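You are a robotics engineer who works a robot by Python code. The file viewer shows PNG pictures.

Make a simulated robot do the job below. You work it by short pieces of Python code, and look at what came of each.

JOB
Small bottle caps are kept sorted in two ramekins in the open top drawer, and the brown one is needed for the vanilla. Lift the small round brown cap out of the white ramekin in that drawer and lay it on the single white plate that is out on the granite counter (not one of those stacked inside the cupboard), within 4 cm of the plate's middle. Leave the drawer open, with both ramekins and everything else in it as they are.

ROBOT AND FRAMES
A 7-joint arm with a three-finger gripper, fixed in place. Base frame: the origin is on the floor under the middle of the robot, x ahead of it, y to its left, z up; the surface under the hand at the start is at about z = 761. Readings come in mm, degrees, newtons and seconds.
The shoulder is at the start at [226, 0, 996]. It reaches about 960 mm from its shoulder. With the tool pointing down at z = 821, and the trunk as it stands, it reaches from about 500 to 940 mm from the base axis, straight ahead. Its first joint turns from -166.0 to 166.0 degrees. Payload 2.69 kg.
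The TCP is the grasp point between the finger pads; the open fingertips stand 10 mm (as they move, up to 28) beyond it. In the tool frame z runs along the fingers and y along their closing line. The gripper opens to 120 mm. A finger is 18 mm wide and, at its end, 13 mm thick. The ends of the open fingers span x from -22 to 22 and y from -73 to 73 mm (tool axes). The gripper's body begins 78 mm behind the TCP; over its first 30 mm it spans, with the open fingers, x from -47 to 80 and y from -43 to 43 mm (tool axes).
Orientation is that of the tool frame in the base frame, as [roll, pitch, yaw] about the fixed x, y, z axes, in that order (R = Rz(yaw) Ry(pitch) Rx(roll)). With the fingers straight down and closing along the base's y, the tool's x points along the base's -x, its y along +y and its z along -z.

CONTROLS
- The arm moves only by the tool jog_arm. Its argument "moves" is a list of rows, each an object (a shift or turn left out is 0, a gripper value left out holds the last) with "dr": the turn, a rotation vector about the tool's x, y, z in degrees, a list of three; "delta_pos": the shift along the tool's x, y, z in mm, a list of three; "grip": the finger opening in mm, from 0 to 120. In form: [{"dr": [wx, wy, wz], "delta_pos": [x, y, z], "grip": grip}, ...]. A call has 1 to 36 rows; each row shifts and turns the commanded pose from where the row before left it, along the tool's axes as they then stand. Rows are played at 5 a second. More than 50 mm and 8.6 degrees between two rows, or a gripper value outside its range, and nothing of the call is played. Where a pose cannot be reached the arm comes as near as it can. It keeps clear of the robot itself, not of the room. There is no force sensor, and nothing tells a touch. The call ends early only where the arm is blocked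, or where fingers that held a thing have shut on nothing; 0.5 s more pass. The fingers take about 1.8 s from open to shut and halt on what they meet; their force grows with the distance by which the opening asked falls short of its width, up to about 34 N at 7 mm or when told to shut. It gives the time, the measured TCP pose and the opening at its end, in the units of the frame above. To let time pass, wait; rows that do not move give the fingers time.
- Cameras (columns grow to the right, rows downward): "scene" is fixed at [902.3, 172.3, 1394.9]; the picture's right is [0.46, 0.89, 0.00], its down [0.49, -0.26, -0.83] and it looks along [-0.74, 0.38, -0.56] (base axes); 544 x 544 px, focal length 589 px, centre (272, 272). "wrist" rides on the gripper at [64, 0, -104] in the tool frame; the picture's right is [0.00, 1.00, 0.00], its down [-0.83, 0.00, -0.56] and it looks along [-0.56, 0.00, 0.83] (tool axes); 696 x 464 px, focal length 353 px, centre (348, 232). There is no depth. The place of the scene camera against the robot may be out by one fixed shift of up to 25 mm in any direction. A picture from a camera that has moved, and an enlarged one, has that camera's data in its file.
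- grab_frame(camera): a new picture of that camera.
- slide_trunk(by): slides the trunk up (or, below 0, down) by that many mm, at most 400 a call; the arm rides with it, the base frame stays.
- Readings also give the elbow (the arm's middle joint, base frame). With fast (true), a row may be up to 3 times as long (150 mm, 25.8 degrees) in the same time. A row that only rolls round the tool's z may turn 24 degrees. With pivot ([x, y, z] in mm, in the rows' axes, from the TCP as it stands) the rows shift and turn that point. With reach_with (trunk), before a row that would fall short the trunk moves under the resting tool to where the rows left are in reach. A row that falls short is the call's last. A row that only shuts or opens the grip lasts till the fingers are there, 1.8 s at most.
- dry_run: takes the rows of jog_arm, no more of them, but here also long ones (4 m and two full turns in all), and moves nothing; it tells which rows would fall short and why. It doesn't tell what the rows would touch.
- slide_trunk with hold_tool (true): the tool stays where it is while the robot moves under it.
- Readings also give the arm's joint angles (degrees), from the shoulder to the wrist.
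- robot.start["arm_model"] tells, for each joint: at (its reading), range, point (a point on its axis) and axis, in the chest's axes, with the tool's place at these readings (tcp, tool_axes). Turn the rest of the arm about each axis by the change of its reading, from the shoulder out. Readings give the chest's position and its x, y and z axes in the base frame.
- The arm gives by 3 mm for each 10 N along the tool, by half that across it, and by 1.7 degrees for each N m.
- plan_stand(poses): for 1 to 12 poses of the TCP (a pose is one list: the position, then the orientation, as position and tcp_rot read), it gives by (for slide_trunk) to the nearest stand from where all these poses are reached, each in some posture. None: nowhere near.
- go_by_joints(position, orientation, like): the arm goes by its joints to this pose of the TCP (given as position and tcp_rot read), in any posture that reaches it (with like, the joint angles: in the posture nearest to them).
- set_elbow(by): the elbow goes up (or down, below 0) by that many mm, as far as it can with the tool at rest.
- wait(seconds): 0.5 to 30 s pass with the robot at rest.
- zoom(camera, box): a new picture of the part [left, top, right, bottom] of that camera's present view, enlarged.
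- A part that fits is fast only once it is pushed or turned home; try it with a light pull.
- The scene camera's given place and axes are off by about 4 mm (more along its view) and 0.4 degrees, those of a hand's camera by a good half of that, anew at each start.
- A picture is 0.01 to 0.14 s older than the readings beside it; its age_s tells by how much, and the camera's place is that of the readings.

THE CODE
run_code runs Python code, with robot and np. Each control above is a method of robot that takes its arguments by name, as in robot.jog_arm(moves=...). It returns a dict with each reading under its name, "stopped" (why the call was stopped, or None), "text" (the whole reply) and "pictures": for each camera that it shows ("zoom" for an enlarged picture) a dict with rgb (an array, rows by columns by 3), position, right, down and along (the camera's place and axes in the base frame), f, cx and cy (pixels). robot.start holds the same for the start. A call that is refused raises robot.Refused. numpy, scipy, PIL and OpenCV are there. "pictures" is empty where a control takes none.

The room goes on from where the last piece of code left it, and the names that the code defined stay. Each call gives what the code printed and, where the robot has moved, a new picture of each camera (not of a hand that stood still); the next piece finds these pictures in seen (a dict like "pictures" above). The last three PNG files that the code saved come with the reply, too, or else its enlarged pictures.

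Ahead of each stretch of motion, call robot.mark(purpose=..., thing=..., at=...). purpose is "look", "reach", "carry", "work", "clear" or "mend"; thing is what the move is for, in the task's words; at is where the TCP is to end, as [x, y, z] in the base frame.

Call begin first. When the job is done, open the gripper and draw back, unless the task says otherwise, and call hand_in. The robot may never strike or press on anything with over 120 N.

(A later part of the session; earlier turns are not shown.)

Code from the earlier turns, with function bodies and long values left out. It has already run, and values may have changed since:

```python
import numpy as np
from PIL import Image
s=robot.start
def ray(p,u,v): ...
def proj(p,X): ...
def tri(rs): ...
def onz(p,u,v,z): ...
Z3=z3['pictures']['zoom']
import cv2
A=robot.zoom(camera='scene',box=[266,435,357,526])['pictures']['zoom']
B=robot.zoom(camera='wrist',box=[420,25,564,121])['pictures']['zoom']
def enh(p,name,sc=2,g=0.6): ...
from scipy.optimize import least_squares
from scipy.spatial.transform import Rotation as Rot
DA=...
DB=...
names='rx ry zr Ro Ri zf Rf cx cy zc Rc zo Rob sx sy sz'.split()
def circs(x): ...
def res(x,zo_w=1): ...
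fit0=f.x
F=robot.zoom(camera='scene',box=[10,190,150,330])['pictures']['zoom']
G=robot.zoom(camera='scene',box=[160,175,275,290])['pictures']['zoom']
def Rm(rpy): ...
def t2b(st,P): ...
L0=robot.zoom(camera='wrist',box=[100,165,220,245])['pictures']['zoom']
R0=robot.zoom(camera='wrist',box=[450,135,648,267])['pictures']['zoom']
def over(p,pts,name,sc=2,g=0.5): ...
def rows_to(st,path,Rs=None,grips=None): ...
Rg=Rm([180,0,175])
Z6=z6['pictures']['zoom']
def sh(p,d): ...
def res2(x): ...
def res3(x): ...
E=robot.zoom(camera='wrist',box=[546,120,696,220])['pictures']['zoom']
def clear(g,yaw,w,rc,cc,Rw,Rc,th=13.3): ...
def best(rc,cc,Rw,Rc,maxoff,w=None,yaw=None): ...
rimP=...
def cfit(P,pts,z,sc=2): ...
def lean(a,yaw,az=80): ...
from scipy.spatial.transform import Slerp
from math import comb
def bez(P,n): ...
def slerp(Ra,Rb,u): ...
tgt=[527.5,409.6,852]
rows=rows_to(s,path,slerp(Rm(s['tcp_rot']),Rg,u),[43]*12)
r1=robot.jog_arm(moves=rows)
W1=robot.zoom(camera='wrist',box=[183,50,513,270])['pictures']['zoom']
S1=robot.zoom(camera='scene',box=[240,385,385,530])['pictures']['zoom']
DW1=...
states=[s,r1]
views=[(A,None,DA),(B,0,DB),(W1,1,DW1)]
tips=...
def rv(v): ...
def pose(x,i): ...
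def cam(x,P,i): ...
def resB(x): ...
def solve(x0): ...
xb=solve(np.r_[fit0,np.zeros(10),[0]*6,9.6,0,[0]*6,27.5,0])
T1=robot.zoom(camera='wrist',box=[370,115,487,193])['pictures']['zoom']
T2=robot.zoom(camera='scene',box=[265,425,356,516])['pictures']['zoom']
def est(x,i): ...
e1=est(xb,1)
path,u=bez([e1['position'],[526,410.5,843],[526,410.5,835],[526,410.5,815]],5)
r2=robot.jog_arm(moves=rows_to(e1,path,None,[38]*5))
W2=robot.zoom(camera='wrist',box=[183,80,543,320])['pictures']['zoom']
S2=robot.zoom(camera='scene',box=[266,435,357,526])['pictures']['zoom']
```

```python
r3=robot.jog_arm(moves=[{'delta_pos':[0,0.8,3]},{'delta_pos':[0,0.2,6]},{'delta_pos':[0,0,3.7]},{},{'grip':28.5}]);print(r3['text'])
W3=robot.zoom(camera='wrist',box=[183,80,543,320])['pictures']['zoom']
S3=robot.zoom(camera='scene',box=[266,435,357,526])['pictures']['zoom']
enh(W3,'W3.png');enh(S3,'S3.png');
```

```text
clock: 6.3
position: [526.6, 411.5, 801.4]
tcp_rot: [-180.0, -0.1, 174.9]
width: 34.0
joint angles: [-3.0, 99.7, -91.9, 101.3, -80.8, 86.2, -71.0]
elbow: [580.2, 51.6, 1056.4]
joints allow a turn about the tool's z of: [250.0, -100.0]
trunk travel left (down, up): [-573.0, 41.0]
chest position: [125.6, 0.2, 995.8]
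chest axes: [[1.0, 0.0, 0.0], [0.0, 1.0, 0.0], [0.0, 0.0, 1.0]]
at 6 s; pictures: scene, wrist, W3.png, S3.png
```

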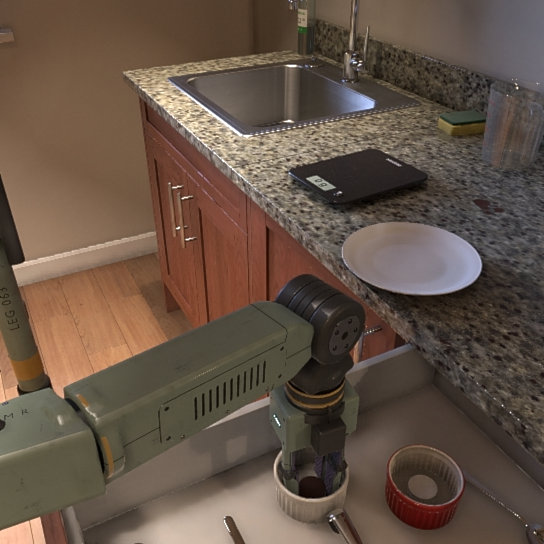

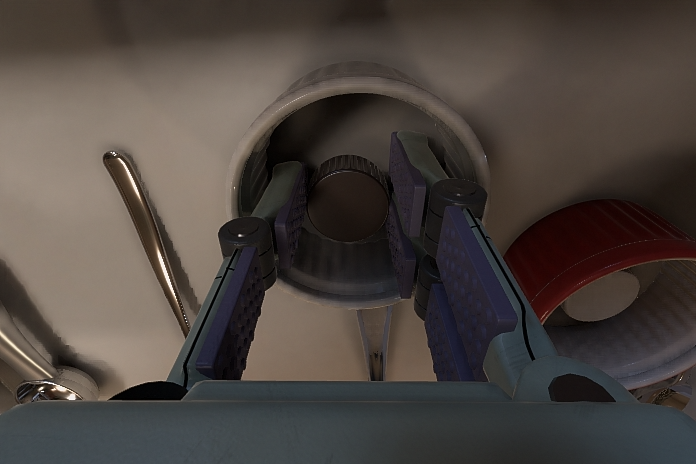

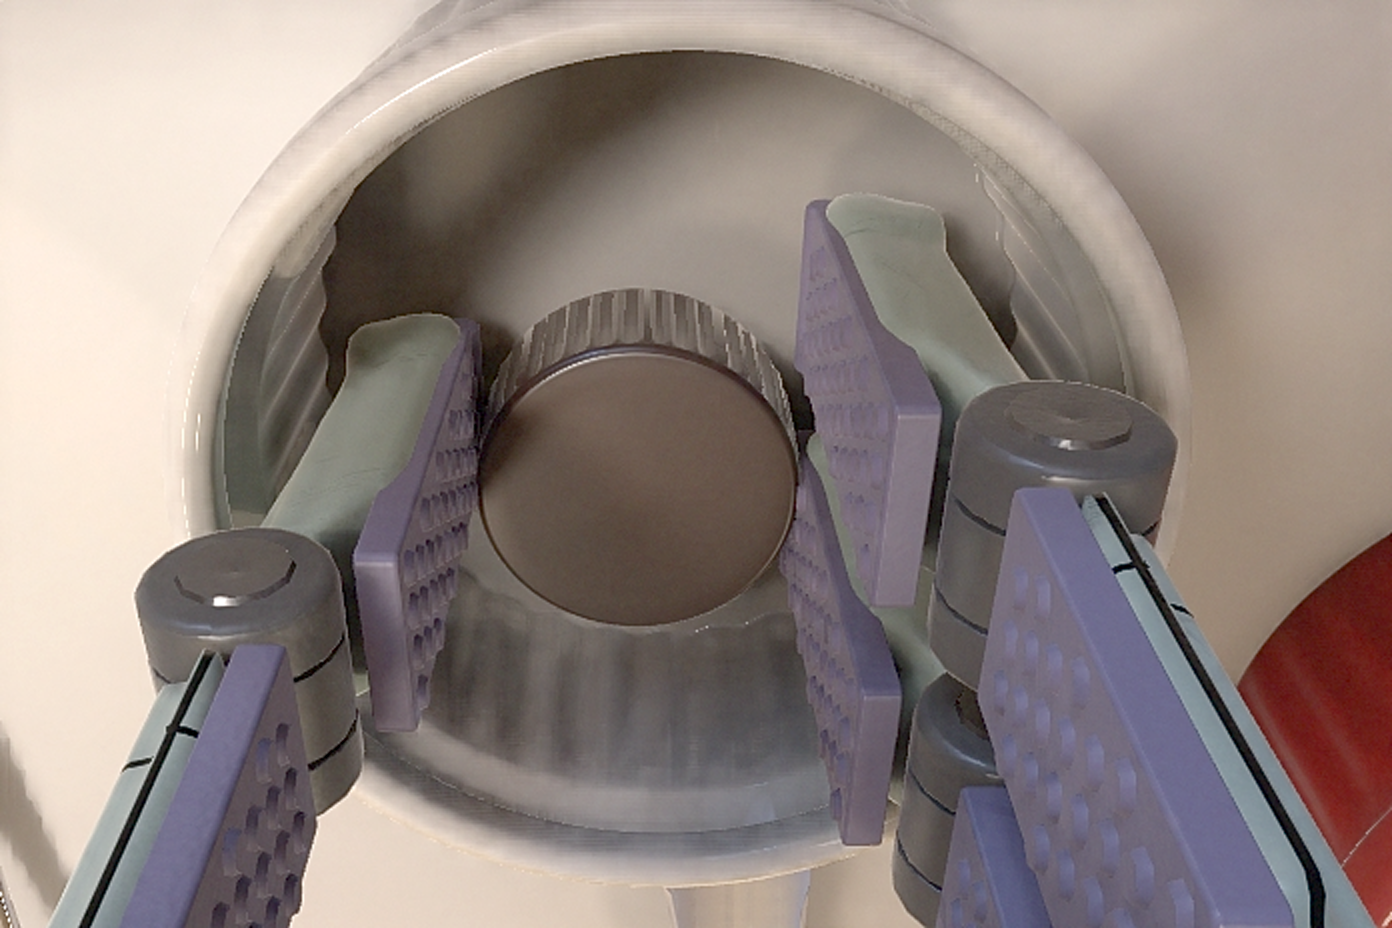

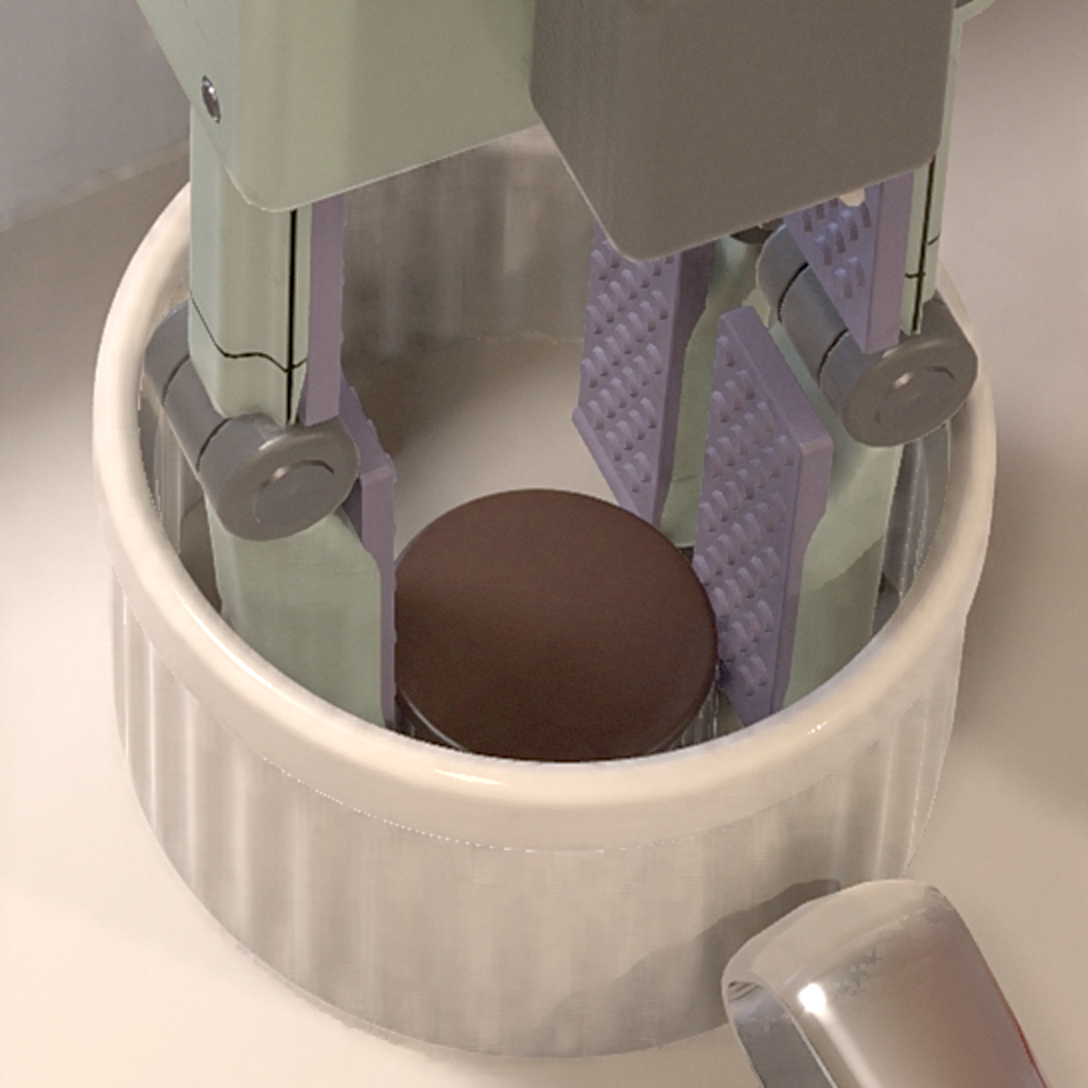

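```python
SF=robot.zoom(camera='scene',box=[130,90,330,290])['pictures']['zoom'];enh(SF,'SF.png',g=0.8)
SG=robot.zoom(camera='scene',box=[364,290,544,470])['pictures']['zoom'];enh(SG,'SG.png')
for z in (880,890,900,910,920,930):
    print(z,'top',[onz(cam(xb,Z6,None),u,v,z)[:2].round(1) for u,v in[(420,235),(500,297)]],[onz(cam(xb,G,None),u/2,v/2,z)[:2].round(1) for u,v in[(750,2),(1085,280)]],[onz(cam(xb,E,0),u/2,v/2,z)[:2].round(1) for u,v in[(1178,878),(1390,520)]])
    print('    bottom',[onz(cam(xb,G,None),u/2,v/2,z)[:2].round(1) for u,v in[(620,0),(1085,425)]],[onz(cam(xb,Z3,None),u/2,v/2,z)[:2].round(1) for u,v in[(0,620),(530,1087)]],[onz(cam(xb,E,0),u/2,v/2,z)[:2].round(1) for u,v in[(947,850),(1390,40)]])
for z in (920,930,940): print(z,cfit(cam(xb,Z3,None),rimP,z))
p0=np.array(r3['position']);R3=Rm(r3['tcp_rot'])
up=[p0+[0,0,d] for d in (5,18,38,64)]
P=np.array([up[-1],p0+[0,0,220],[440,545,1035],[345,675,1005]])
t=np.linspace(0,1,400);C=sum(comb(3,i)*np.outer(t**i*(1-t)**(3-i),P[i]) for i in range(4))
L=np.r_[0,np.cumsum(np.linalg.norm(np.diff(C,axis=0),axis=1))]
st=np.array([32,37,40,40,40,40,40,40,37,32,25,16,7.]);u=np.cumsum(st)/st.sum()
mid=np.stack([np.interp(u*L[-1],L,C[:,k]) for k in range(3)],1);print(L[-1],mid.round())
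rowsC=rows_to(r3,list(up)+list(mid),[R3]*4+slerp(R3,lean(7,175),(u-0.25)/0.75))
print(robot.dry_run(moves=rowsC)['text'])
```

```text
880 top [array([567.7, 622.3]), array([625., 627.])] [array([-125.4,  624.1]), array([ 25.7, 627.3])] [array([656.5, 630. ]), array([608. , 629.7])]
    bottom [array([-139.6,  599.4]), array([ 78.8, 599.3])] [array([266. , 598.2]), array([453.7, 601.6])] [array([652.7, 599.4]), array([552.4, 599. ])]
890 top [array([574.3, 613.2]), array([630.5, 617.9])] [array([-105.2,  615. ]), array([ 43. , 618.1])] [array([650.6, 619.3]), array([603.5, 619. ])]
    bottom [array([-119. ,  590.8]), array([ 95. , 590.7])] [array([278.6, 589.6]), array([462.6, 593. ])] [array([646.8, 589.6]), array([549.5, 589.2])]
900 top [array([580.9, 604.2]), array([636. , 608.8])] [array([-84.9, 606. ]), array([ 60.2, 609. ])] [array([644.7, 608.6]), array([599. , 608.3])]
    bottom [array([-98.5, 582.2]), array([111.2, 582.2])] [array([291.1, 581.1]), array([471.4, 584.3])] [array([641. , 579.8]), array([546.5, 579.4])]
910 top [array([587.5, 595.2]), array([641.4, 599.7])] [array([-64.7, 596.9]), array([ 77.5, 599.9])] [array([638.8, 597.9]), array([594.4, 597.7])]
    bottom [array([-78. , 573.6]), array([127.5, 573.6])] [array([303.6, 572.5]), array([480.3, 575.7])] [array([635.2, 569.9]), array([543.6, 569.6])]
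920 top [array([594.1, 586.2]), array([646.9, 590.5])] [array([-44.4, 587.9]), array([ 94.8, 590.8])] [array([632.8, 587.3]), array([589.9, 587. ])]
    bottom [array([-57.4, 565.1]), array([143.7, 565. ])] [array([316.2, 564. ]), array([489.1, 567.1])] [array([629.4, 560.1]), array([540.6, 559.8])]
930 top [array([600.7, 577.1]), array([652.3, 581.4])] [array([-24.2, 578.8]), array([112.1, 581.6])] [array([626.9, 576.6]), array([585.4, 576.3])]
    bottom [array([-36.9, 556.5]), array([159.9, 556.4])] [array([328.7, 555.4]), array([497.9, 558.5])] [array([623.6, 550.3]), array([537.7, 550. ])]
920 (array([334.79, 694.38, 102.42]), np.float64(0.55))
930 (array([346.93, 683.04, 100.23]), np.float64(0.54))
940 (array([359.07, 671.7 ,  98.04]), np.float64(0.53))
408.0531655056845 [[ 525.  413.  896.]
 [ 520.  421.  930.]
 [ 509.  438.  963.]
 [ 493.  462.  987.]
 [ 474.  491. 1004.]
 [ 453.  522. 1013.]
 [ 431.  553. 1017.]
 [ 410.  584. 1018.]
 [ 389.  613. 1016.]
 [ 372.  638. 1012.]
 [ 358.  657. 1009.]
 [ 349.  670. 1006.]
 [ 345.  675. 1005.]]
every row is in reach
at 6 s; pictures: scene, wrist, SF.png, SG.png
```

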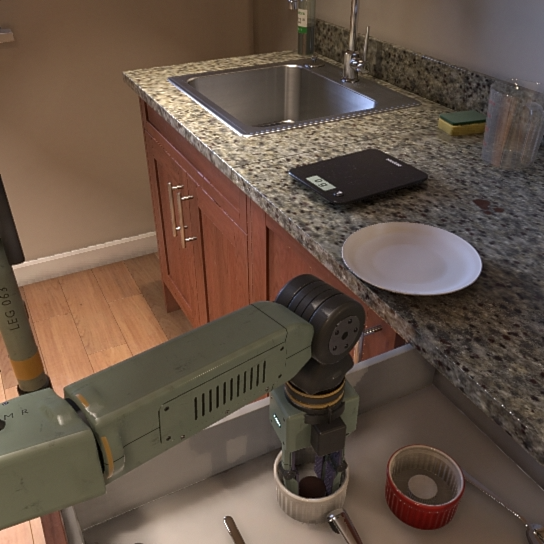

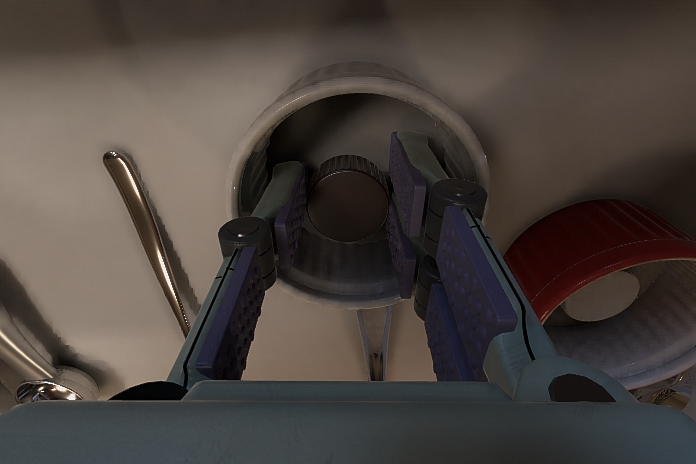

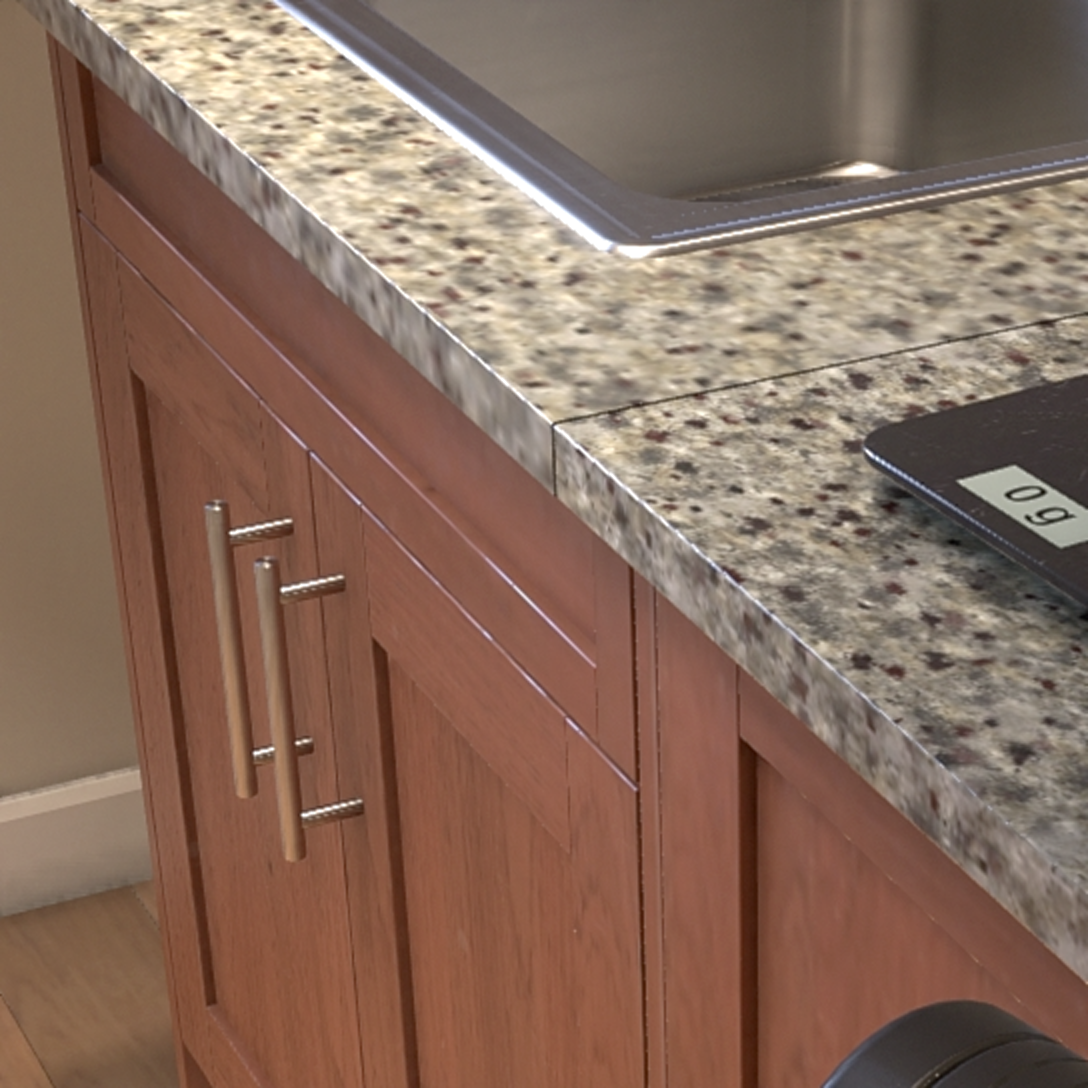

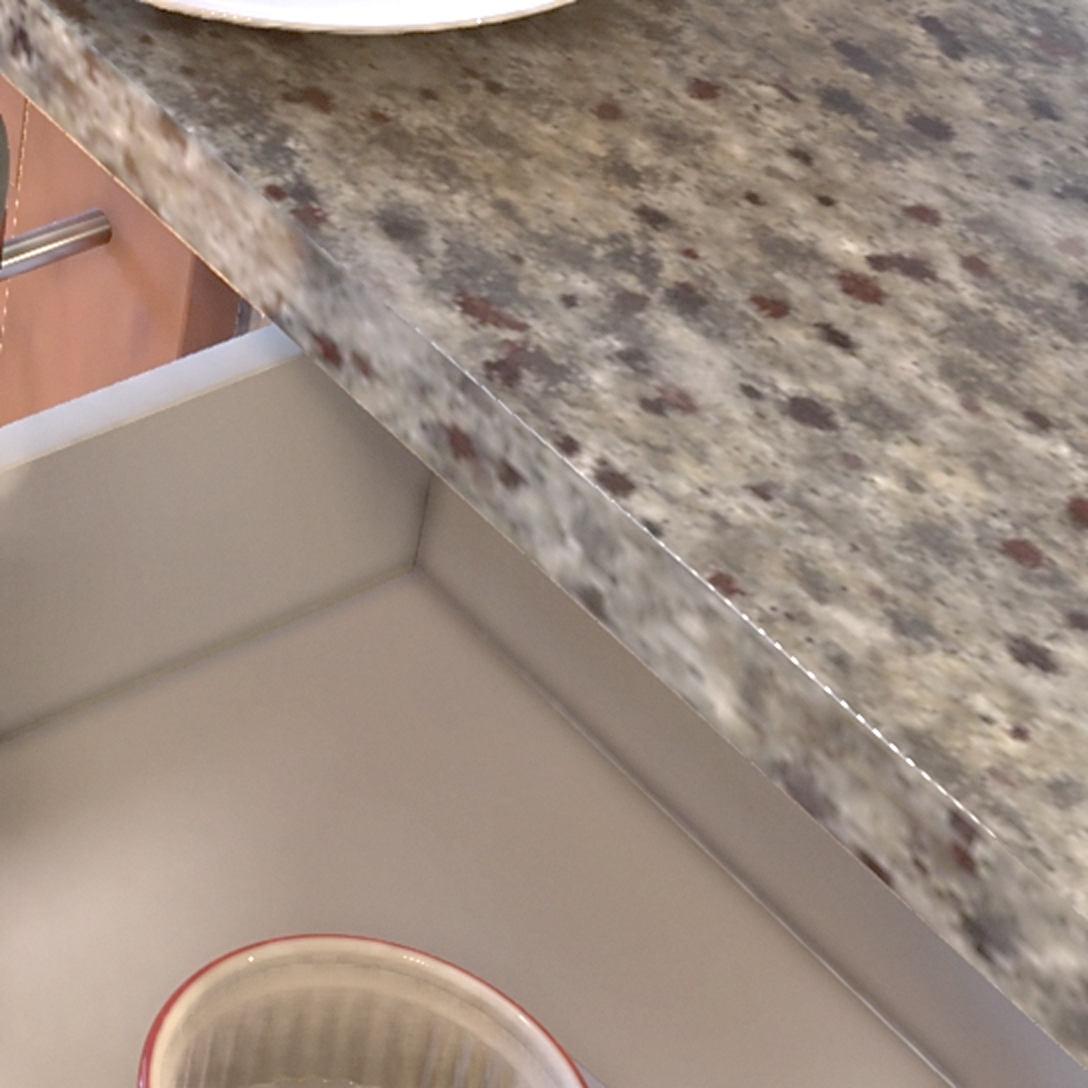

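```python
robot.mark(purpose='carry',thing='brown cap to the white plate',at=[342,680,948])
r4=robot.jog_arm(moves=rowsC);print(r4['text'])
W4=robot.zoom(camera='wrist',box=[108,0,588,320])['pictures']['zoom']
S4=robot.zoom(camera='scene',box=[330,150,490,310])['pictures']['zoom']
enh(W4,'W4.png',g=0.9);enh(S4,'S4.png');
```

```text
clock: 10.2
position: [343.9, 673.8, 1006.8]
tcp_rot: [173.0, 0.7, 174.8]
width: 34.0
joint angles: [-58.5, 112.4, -91.3, 40.5, -76.7, 99.4, -74.5]
elbow: [368.2, 302.7, 1134.4]
joints allow a turn about the tool's z of: [250.0, -90.0]
trunk travel left (down, up): [-573.0, 41.0]
chest position: [125.7, 0.1, 995.7]
chest axes: [[1.0, 0.0001, -0.0002], [-0.0001, 1.0, 0.0001], [0.0002, -0.0001, 1.0]]
at 10 s; pictures: scene, wrist, W4.png, S4.png
```

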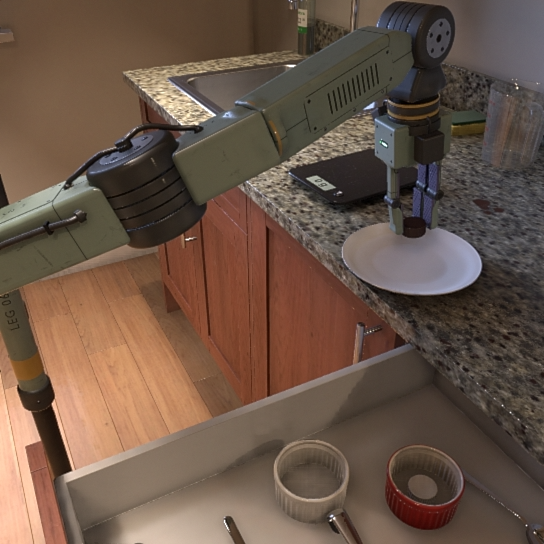

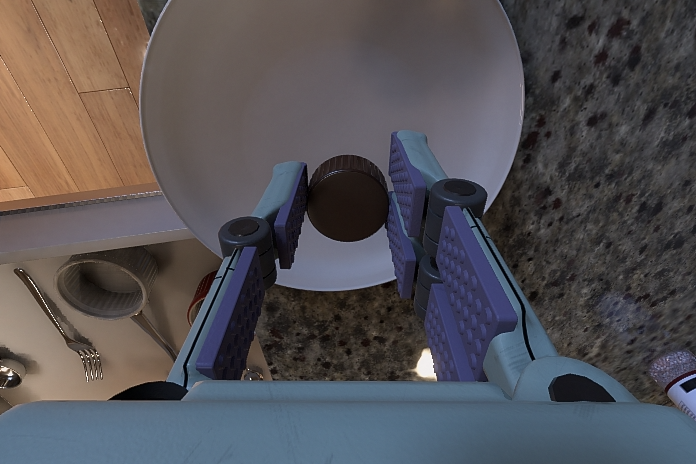

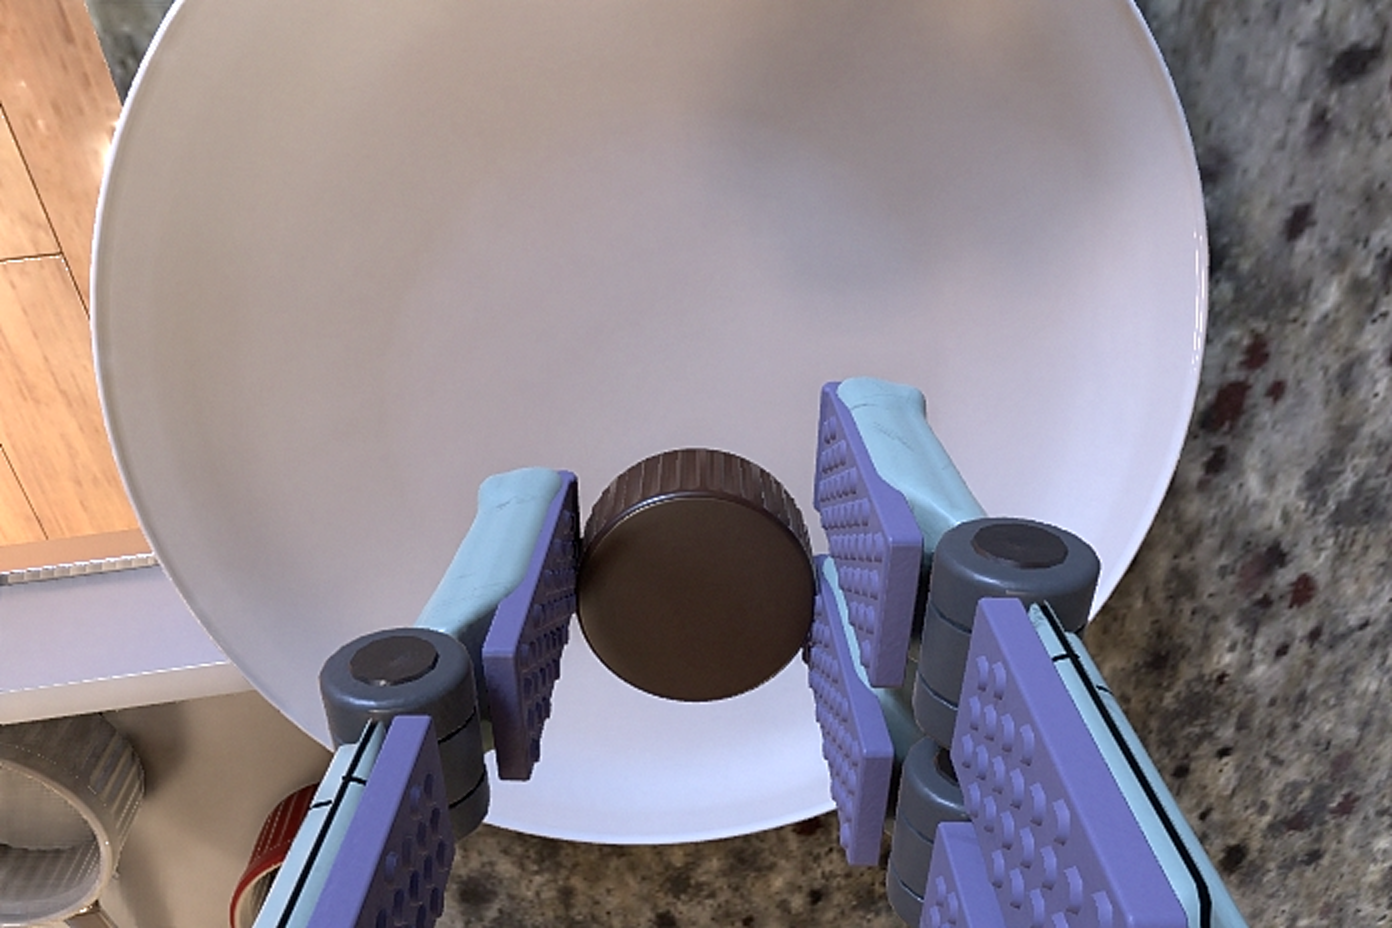

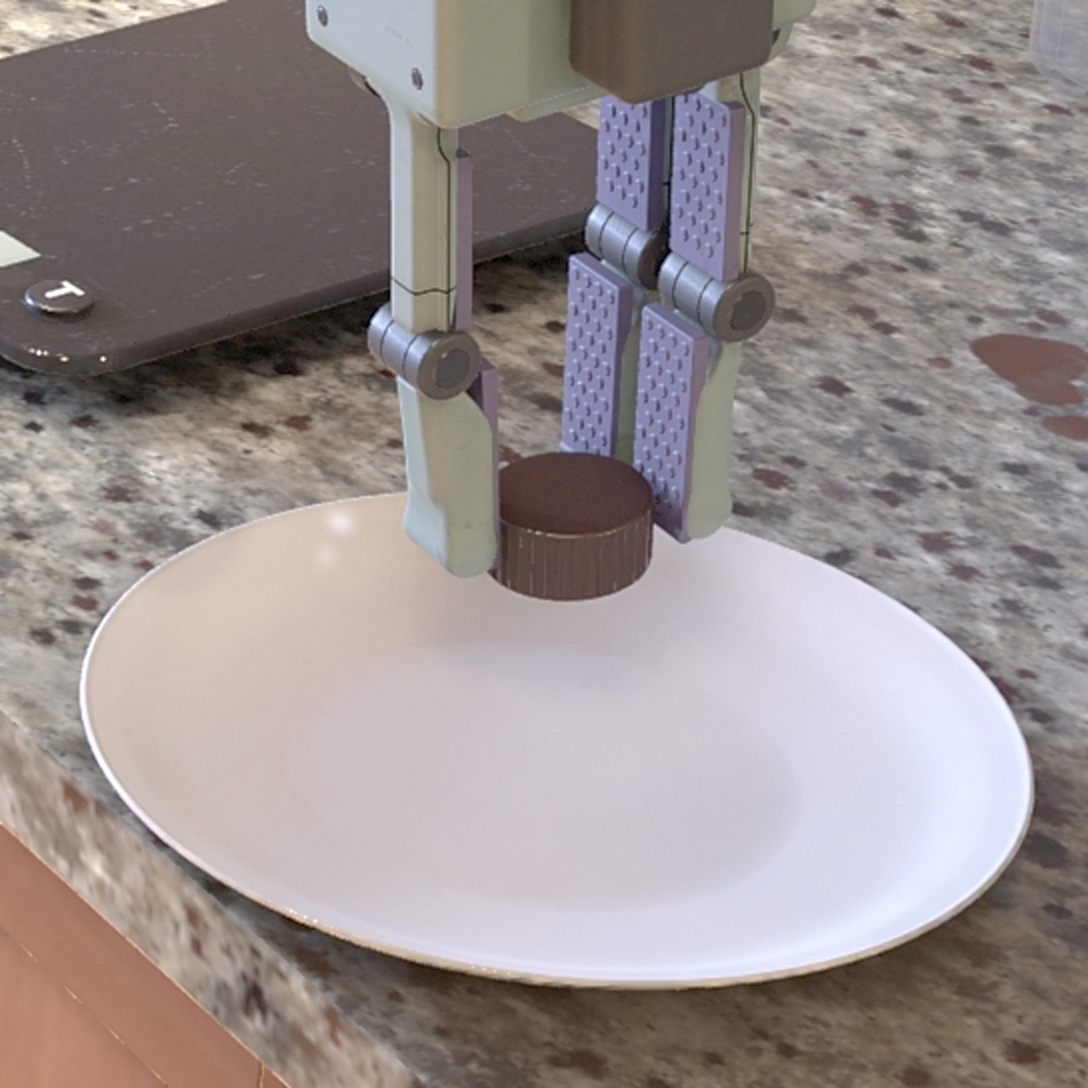

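```python
states.append(r4)
tips+= [(S4,None,2,(560,447),22,1),(S4,None,2,(683,541),-22,1),(W4,2,2,(577,473),9,-1),(W4,2,2,(823,385),22,1)]
xb=solve(np.r_[xb,[0]*6,28,0])
rimW=[(178,0),(135,80),(105,170),(90,300),(100,420),(135,525),(190,618),(260,697),(325,748),(500,828),(640,844),(740,835),(830,810),(1110,600),(1165,510),(1198,400),(1208,280),(1195,160),(1165,60),(1135,0)]
for z in (925,930,935,940): print(z,cfit(cam(xb,Z3,None),rimP,z),cfit(cam(xb,W4,2),rimW,z))
flP=[(285,540),(320,478),(400,445),(500,437),(620,455),(730,505),(795,580),(785,650),(710,695),(600,708),(480,693),(370,650),(305,595)]
for z in (910,915,920,925): print('floor',z,cfit(cam(xb,Z3,None),flP,z))
# counter height by plane sweep on the granite
SW=robot.zoom(camera='scene',box=[384,200,544,360])['pictures']['zoom'];WW=robot.grab_frame(camera='wrist')['pictures']['wrist']
def ortho(P,xs,ys,z):
    X,Y=np.meshgrid(xs,ys,indexing='ij');uv=proj(P,np.stack([X,Y,np.full(X.shape,z)],-1)).astype(np.float32)
    return cv2.remap(P['rgb'],uv[...,0]-.5,uv[...,1]-.5,cv2.INTER_LINEAR)
def hp(im):
    g=im.astype(np.float32).mean(2);g=cv2.GaussianBlur(g,(0,0),1.2)-cv2.GaussianBlur(g,(0,0),8);return (g-g.mean())/g.std()
for xs,ys in ((np.arange(480,560),np.arange(615,690)),(np.arange(300,420),np.arange(815,860))):
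    print([(z,round(float((hp(ortho(cam(xb,SW,None),xs,ys,z))*hp(ortho(cam(xb,WW,2),xs,ys,z))).mean()),2)) for z in range(902,922)])
im=cv2.GaussianBlur(Z3['rgb'].astype(np.float32),(0,0),3).mean(2)
lap=cv2.GaussianBlur(im,(0,0),2)-cv2.GaussianBlur(im,(0,0),7)
Image.fromarray(cv2.resize((128+lap*120).clip(0,255).astype(np.uint8),None,fx=2,fy=2)).save('lap.png')
```

```text
{'rx': (523.5, 0.4), 'ry': (414.0, 0.4), 'zr': (806.5, 0.8), 'Ro': (44.3, 0.1), 'Ri': (40.5, 0.1), 'zf': (768.6, 0.9), 'Rf': (37.8, 0.1), 'cx': (532.1, 0.4), 'cy': (409.2, 0.4), 'zc': (783.6, 0.8), 'Rc': (16.8, 0.1), 'zo': (762.6, 1.2), 'Rob': (42.7, 0.4), 'sx': (-3.7, 1.3), 'sy': (-7.4, 0.9), 'sz': (-8.1, 1.2)} rms 1.0
scene rot [-0.03 -0.01 -0.4 ] wrist [ 1.39 -0.6  -2.52  0.13  0.09 -0.17] lip 0.09
[[ 2.400e-01  6.000e-01 -4.600e-01 -4.000e-02 -3.000e-02  1.000e-02
   9.890e+00 -2.300e-01]
 [-8.000e-02 -7.100e-01  5.000e-02  8.000e-02  3.000e-02 -5.000e-02
   2.788e+01  2.000e-01]
 [-1.600e-01  1.100e-01  4.200e-01  2.000e-02  3.000e-02  3.000e-02
   3.144e+01  2.000e-02]]
925 (array([343.89, 685.58, 100.23]), np.float64(0.58)) (array([353.02, 682.27, 103.1 ]), np.float64(0.49))
930 (array([349.89, 679.94,  99.14]), np.float64(0.58)) (array([350.94, 681.91, 100.32]), np.float64(0.48))
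935 (array([355.9 , 674.31,  98.06]), np.float64(0.57)) (array([348.86, 681.54,  97.55]), np.float64(0.46))
940 (array([361.9 , 668.67,  96.97]), np.float64(0.56)) (array([346.79, 681.18,  94.77]), np.float64(0.45))
floor 910 (array([343.17, 686.58,  54.66]), np.float64(0.95))
floor 915 (array([349.  , 681.11,  54.09]), np.float64(0.94))
floor 920 (array([354.82, 675.64,  53.52]), np.float64(0.93))
floor 925 (array([360.65, 670.17,  52.95]), np.float64(0.92))
[(902, 0.02), (903, 0.01), (904, 0.02), (905, 0.05), (906, 0.1), (907, 0.16), (908, 0.24), (909, 0.34), (910, 0.4), (911, 0.29), (912, 0.08), (913, -0.09), (914, -0.16), (915, -0.13), (916, -0.08), (917, -0.05), (918, -0.05), (919, -0.07), (920, -0.03), (921, 0.04)]
[(902, -0.14), (903, -0.12), (904, -0.04), (905, 0.1), (906, 0.27), (907, 0.43), (908, 0.52), (909, 0.48), (910, 0.33), (911, 0.16), (912, 0.04), (913, -0.04), (914, -0.09), (915, -0.11), (916, -0.1), (917, -0.07), (918, -0.05), (919, -0.03), (920, -0.03), (921, -0.03)]
at 10 s; pictures: lap.png
```

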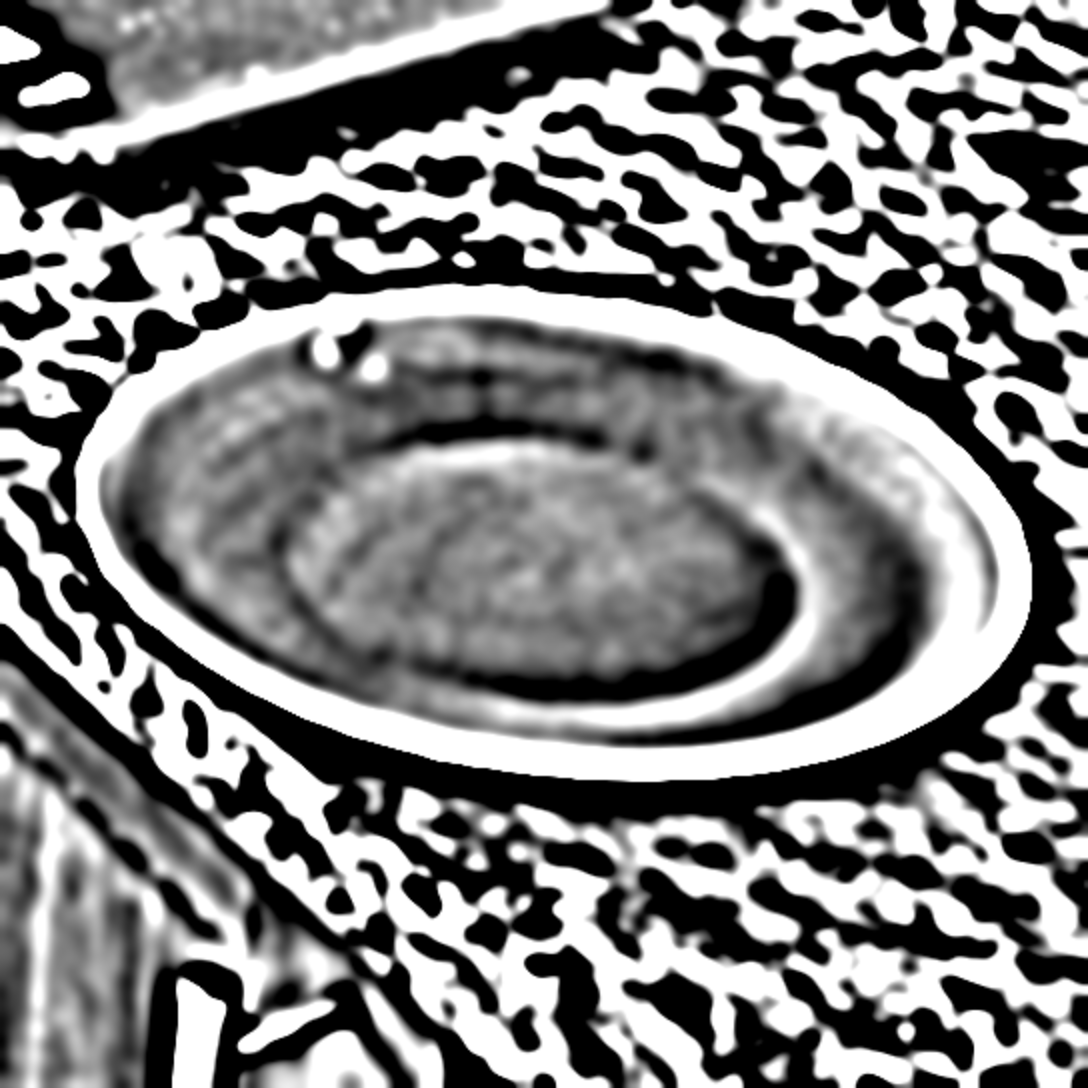

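```python
xb1=xb.copy()
for P,st_ in ((W1,r1),(W3,r3),(W4,r4)):
    print(Rm(st_['tcp_rot']).T@(P['position']-st_['position']),Rm(st_['tcp_rot']).T@P['along'])
def resC(x):
    y=x[:50];r=list(resB(y));
    r[-7:-4]=list(y[42:45]/2.0)
    r+=[(y[48]-28)/0.1,(y[40]-28)/0.2]
    px,py,pz,pr,fz,fr=x[50:]
    for P,i,pts,z,R in((Z3,None,rimP,pz,pr),(W4,2,rimW,pz,pr),(Z3,None,flP,fz,fr)):
        Q=cam(y,P,i)
        for u,v in pts:
            X=onz(Q,u/2,v/2,z);r.append((np.hypot(X[0]-px,X[1]-py)-R)/0.8)
    return np.array(r)
f=least_squares(resC,np.r_[xb,350,681,931,99,916,54]);xc=f.x
np.set_printoptions(suppress=True)
print(f.fun.std(),xc[13:26].round(2),xc[26:50].reshape(-1,8).round(2),xc[50:].round(1),xc[:13].round(1),sep='\n')
p4,R4,_,_=pose(xc,2);print(p4)
a=np.linspace(0,2*np.pi,40)
cp=np.array([[-5.6+17*np.cos(t),17*np.sin(t),z] for t in a for z in(17.7,32.6)])@R4.T+p4
S5=robot.zoom(camera='scene',box=[368,185,459,276])['pictures']['zoom']
over(cam(xc,S5,None),cp,'S5.png',g=0.7);over(cam(xc,W4,2),cp,'W5.png',g=0.7)
for xs,ys in ((np.arange(480,560),np.arange(615,690)),(np.arange(300,420),np.arange(815,860))):
    print(max([(round(float((hp(ortho(cam(xc,SW,None),xs,ys,z))*hp(ortho(cam(xc,WW,2),xs,ys,z))).mean()),2),z) for z in np.arange(902,922,.5)]))
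path,u=bez([r4['position'],[344,678,980],[344,679,949]],7)
for a in (0,1,2,3): print(a,robot.dry_run(moves=rows_to(r4,path,slerp(Rm(r4['tcp_rot']),lean(a,175),u)))['text'])
```

```text
[ 6.38369192e+01 -6.95645124e-02 -1.03788742e+02] [-0.557294    0.00268864  0.8303286 ]
[  64.57487823    1.58186478 -102.68745204] [-0.5551678   0.00423891  0.83173232]
[  64.40104331    2.1667055  -102.09128762] [-0.55460804  0.00311934  0.8321199 ]
1.0394634414171706
[-1.6  -7.39 -7.27  0.04  0.09 -0.28  1.25 -0.5  -3.28  0.19  0.16 -0.18
  0.05]
[[ 0.28  0.44 -0.34  0.08 -0.05  0.02  9.39 -0.16]
 [-0.33 -0.37  0.32  0.12  0.02 -0.03 27.7   0.21]
 [ 1.21 -1.6   0.54 -0.15  0.11  0.01 28.1  -0.05]]
[350.7 679.2 932.8  99.2 918.6  54. ]
[523.3 414.3 807.1  44.4  40.5 769.3  37.8 531.9 409.6 784.2  16.9 763.1
  42.7]
[ 345.10758263  672.19821702 1007.34263813]
(0.76, np.float64(912.0))
(0.99, np.float64(912.0))
0 every row is in reach
1 every row is in reach
2 every row is in reach
3 every row is in reach
at 10 s; pictures: scene, wrist, S5.png, W5.png
```

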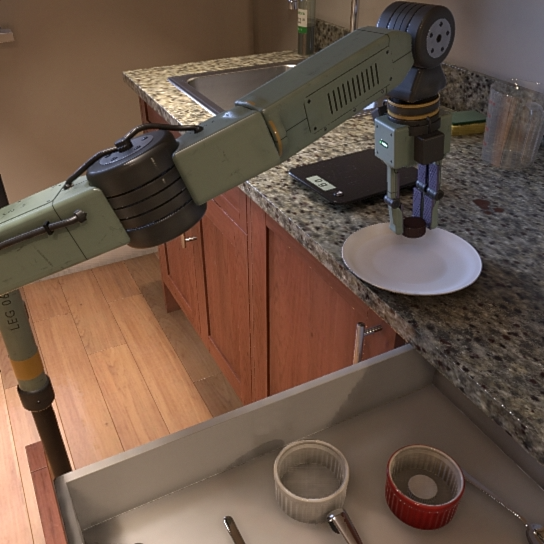

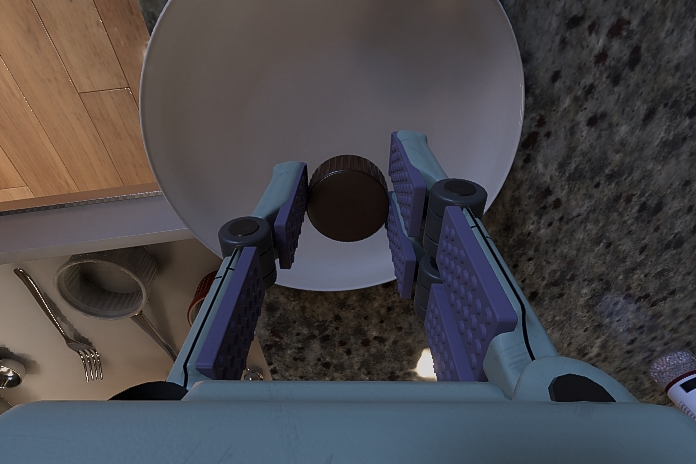

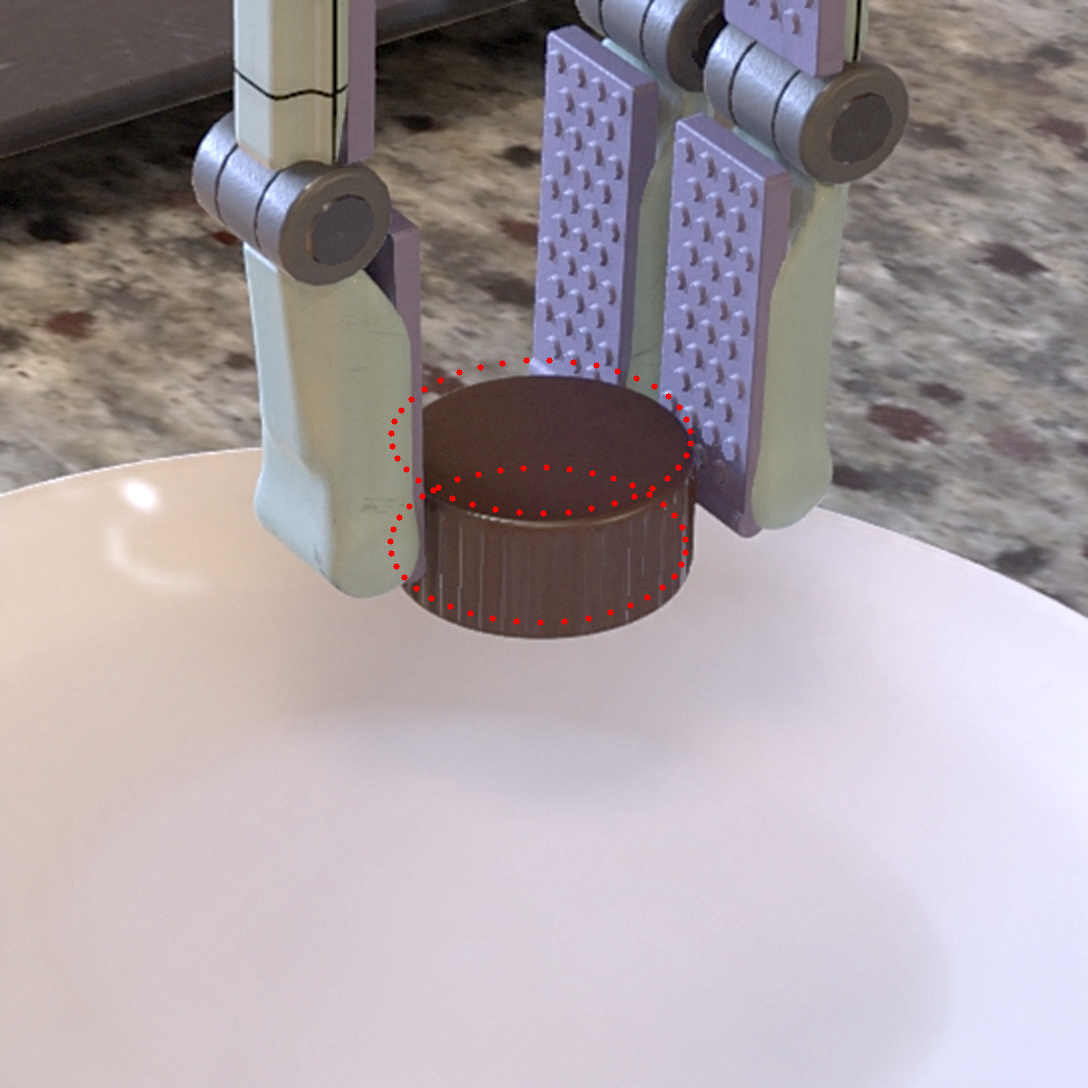

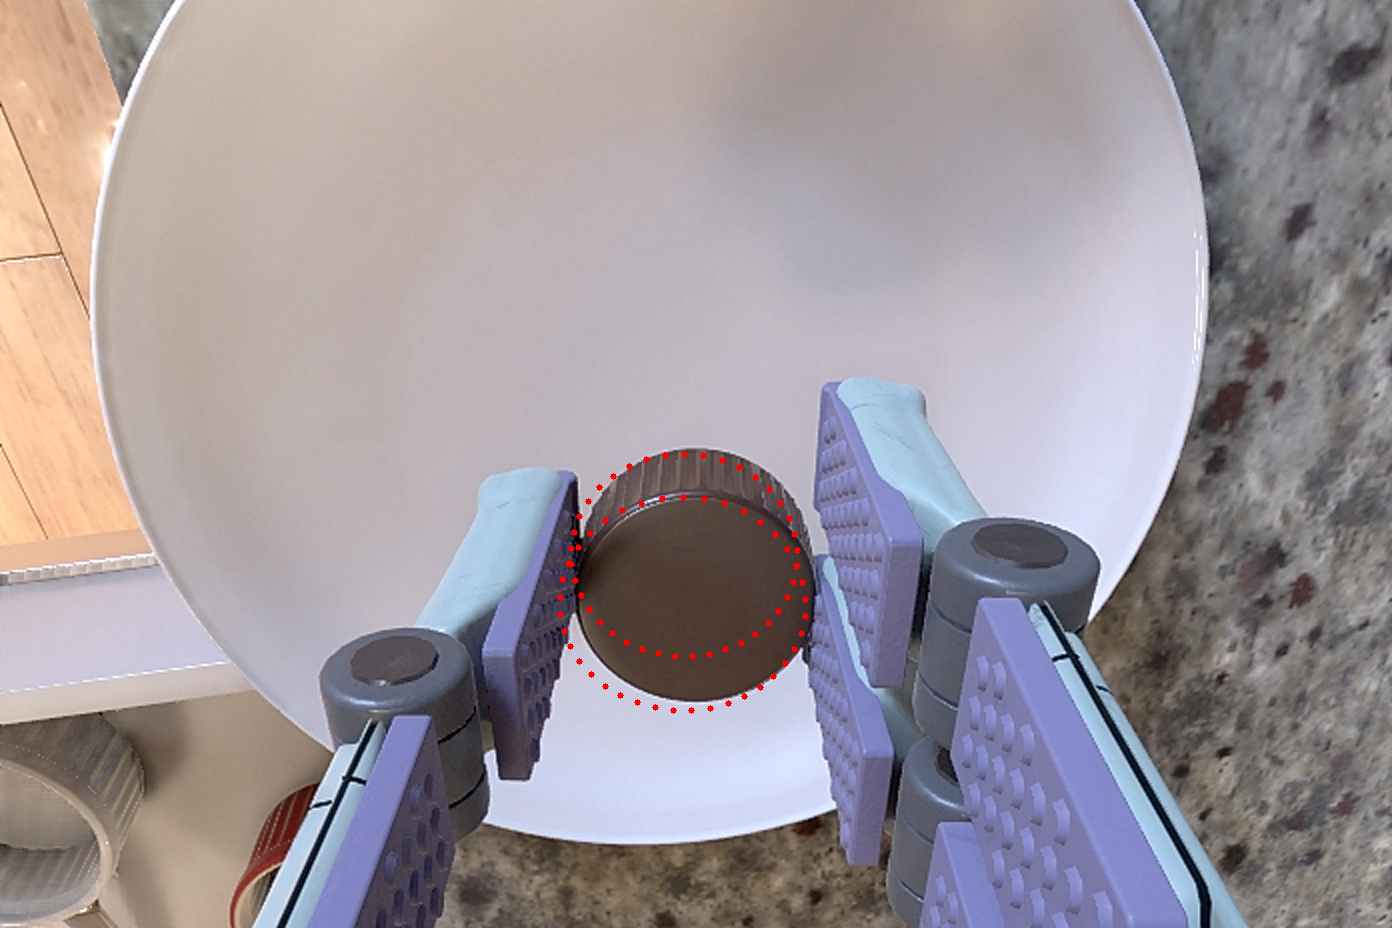

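```python
e4={'position':p4+[-0.5,1.5,-2.0],'tcp_rot':r4['tcp_rot']}
path,u=bez([e4['position'],[345,678,978],[345,678.5,951.2]],7)
r5=robot.jog_arm(moves=rows_to(e4,path,slerp(Rm(r4['tcp_rot']),Rm([180,-0.1,174.9]),u*1.03)));print(r5['text'])
S6=robot.zoom(camera='scene',box=[366,205,457,296])['pictures']['zoom'];enh(S6,'S6.png',g=0.9)
W6=robot.zoom(camera='wrist',box=[48,0,648,400])['pictures']['zoom'];enh(W6,'W6.png',g=0.9);
```

```text
clock: 12.1
position: [344.6, 679.8, 953.2]
tcp_rot: [179.7, 0.0, 174.9]
width: 34.0
joint angles: [-65.1, 107.3, -94.3, 28.7, -77.8, 102.7, -80.2]
elbow: [337.1, 329.5, 1098.6]
joints allow a turn about the tool's z of: [250.0, -90.0]
trunk travel left (down, up): [-573.0, 41.0]
chest position: [125.5, 0.1, 995.8]
chest axes: [[1.0, 0.0, 0.0001], [0.0, 1.0, 0.0002], [-0.0001, -0.0002, 1.0]]
at 12 s; pictures: scene, wrist, S6.png, W6.png
```

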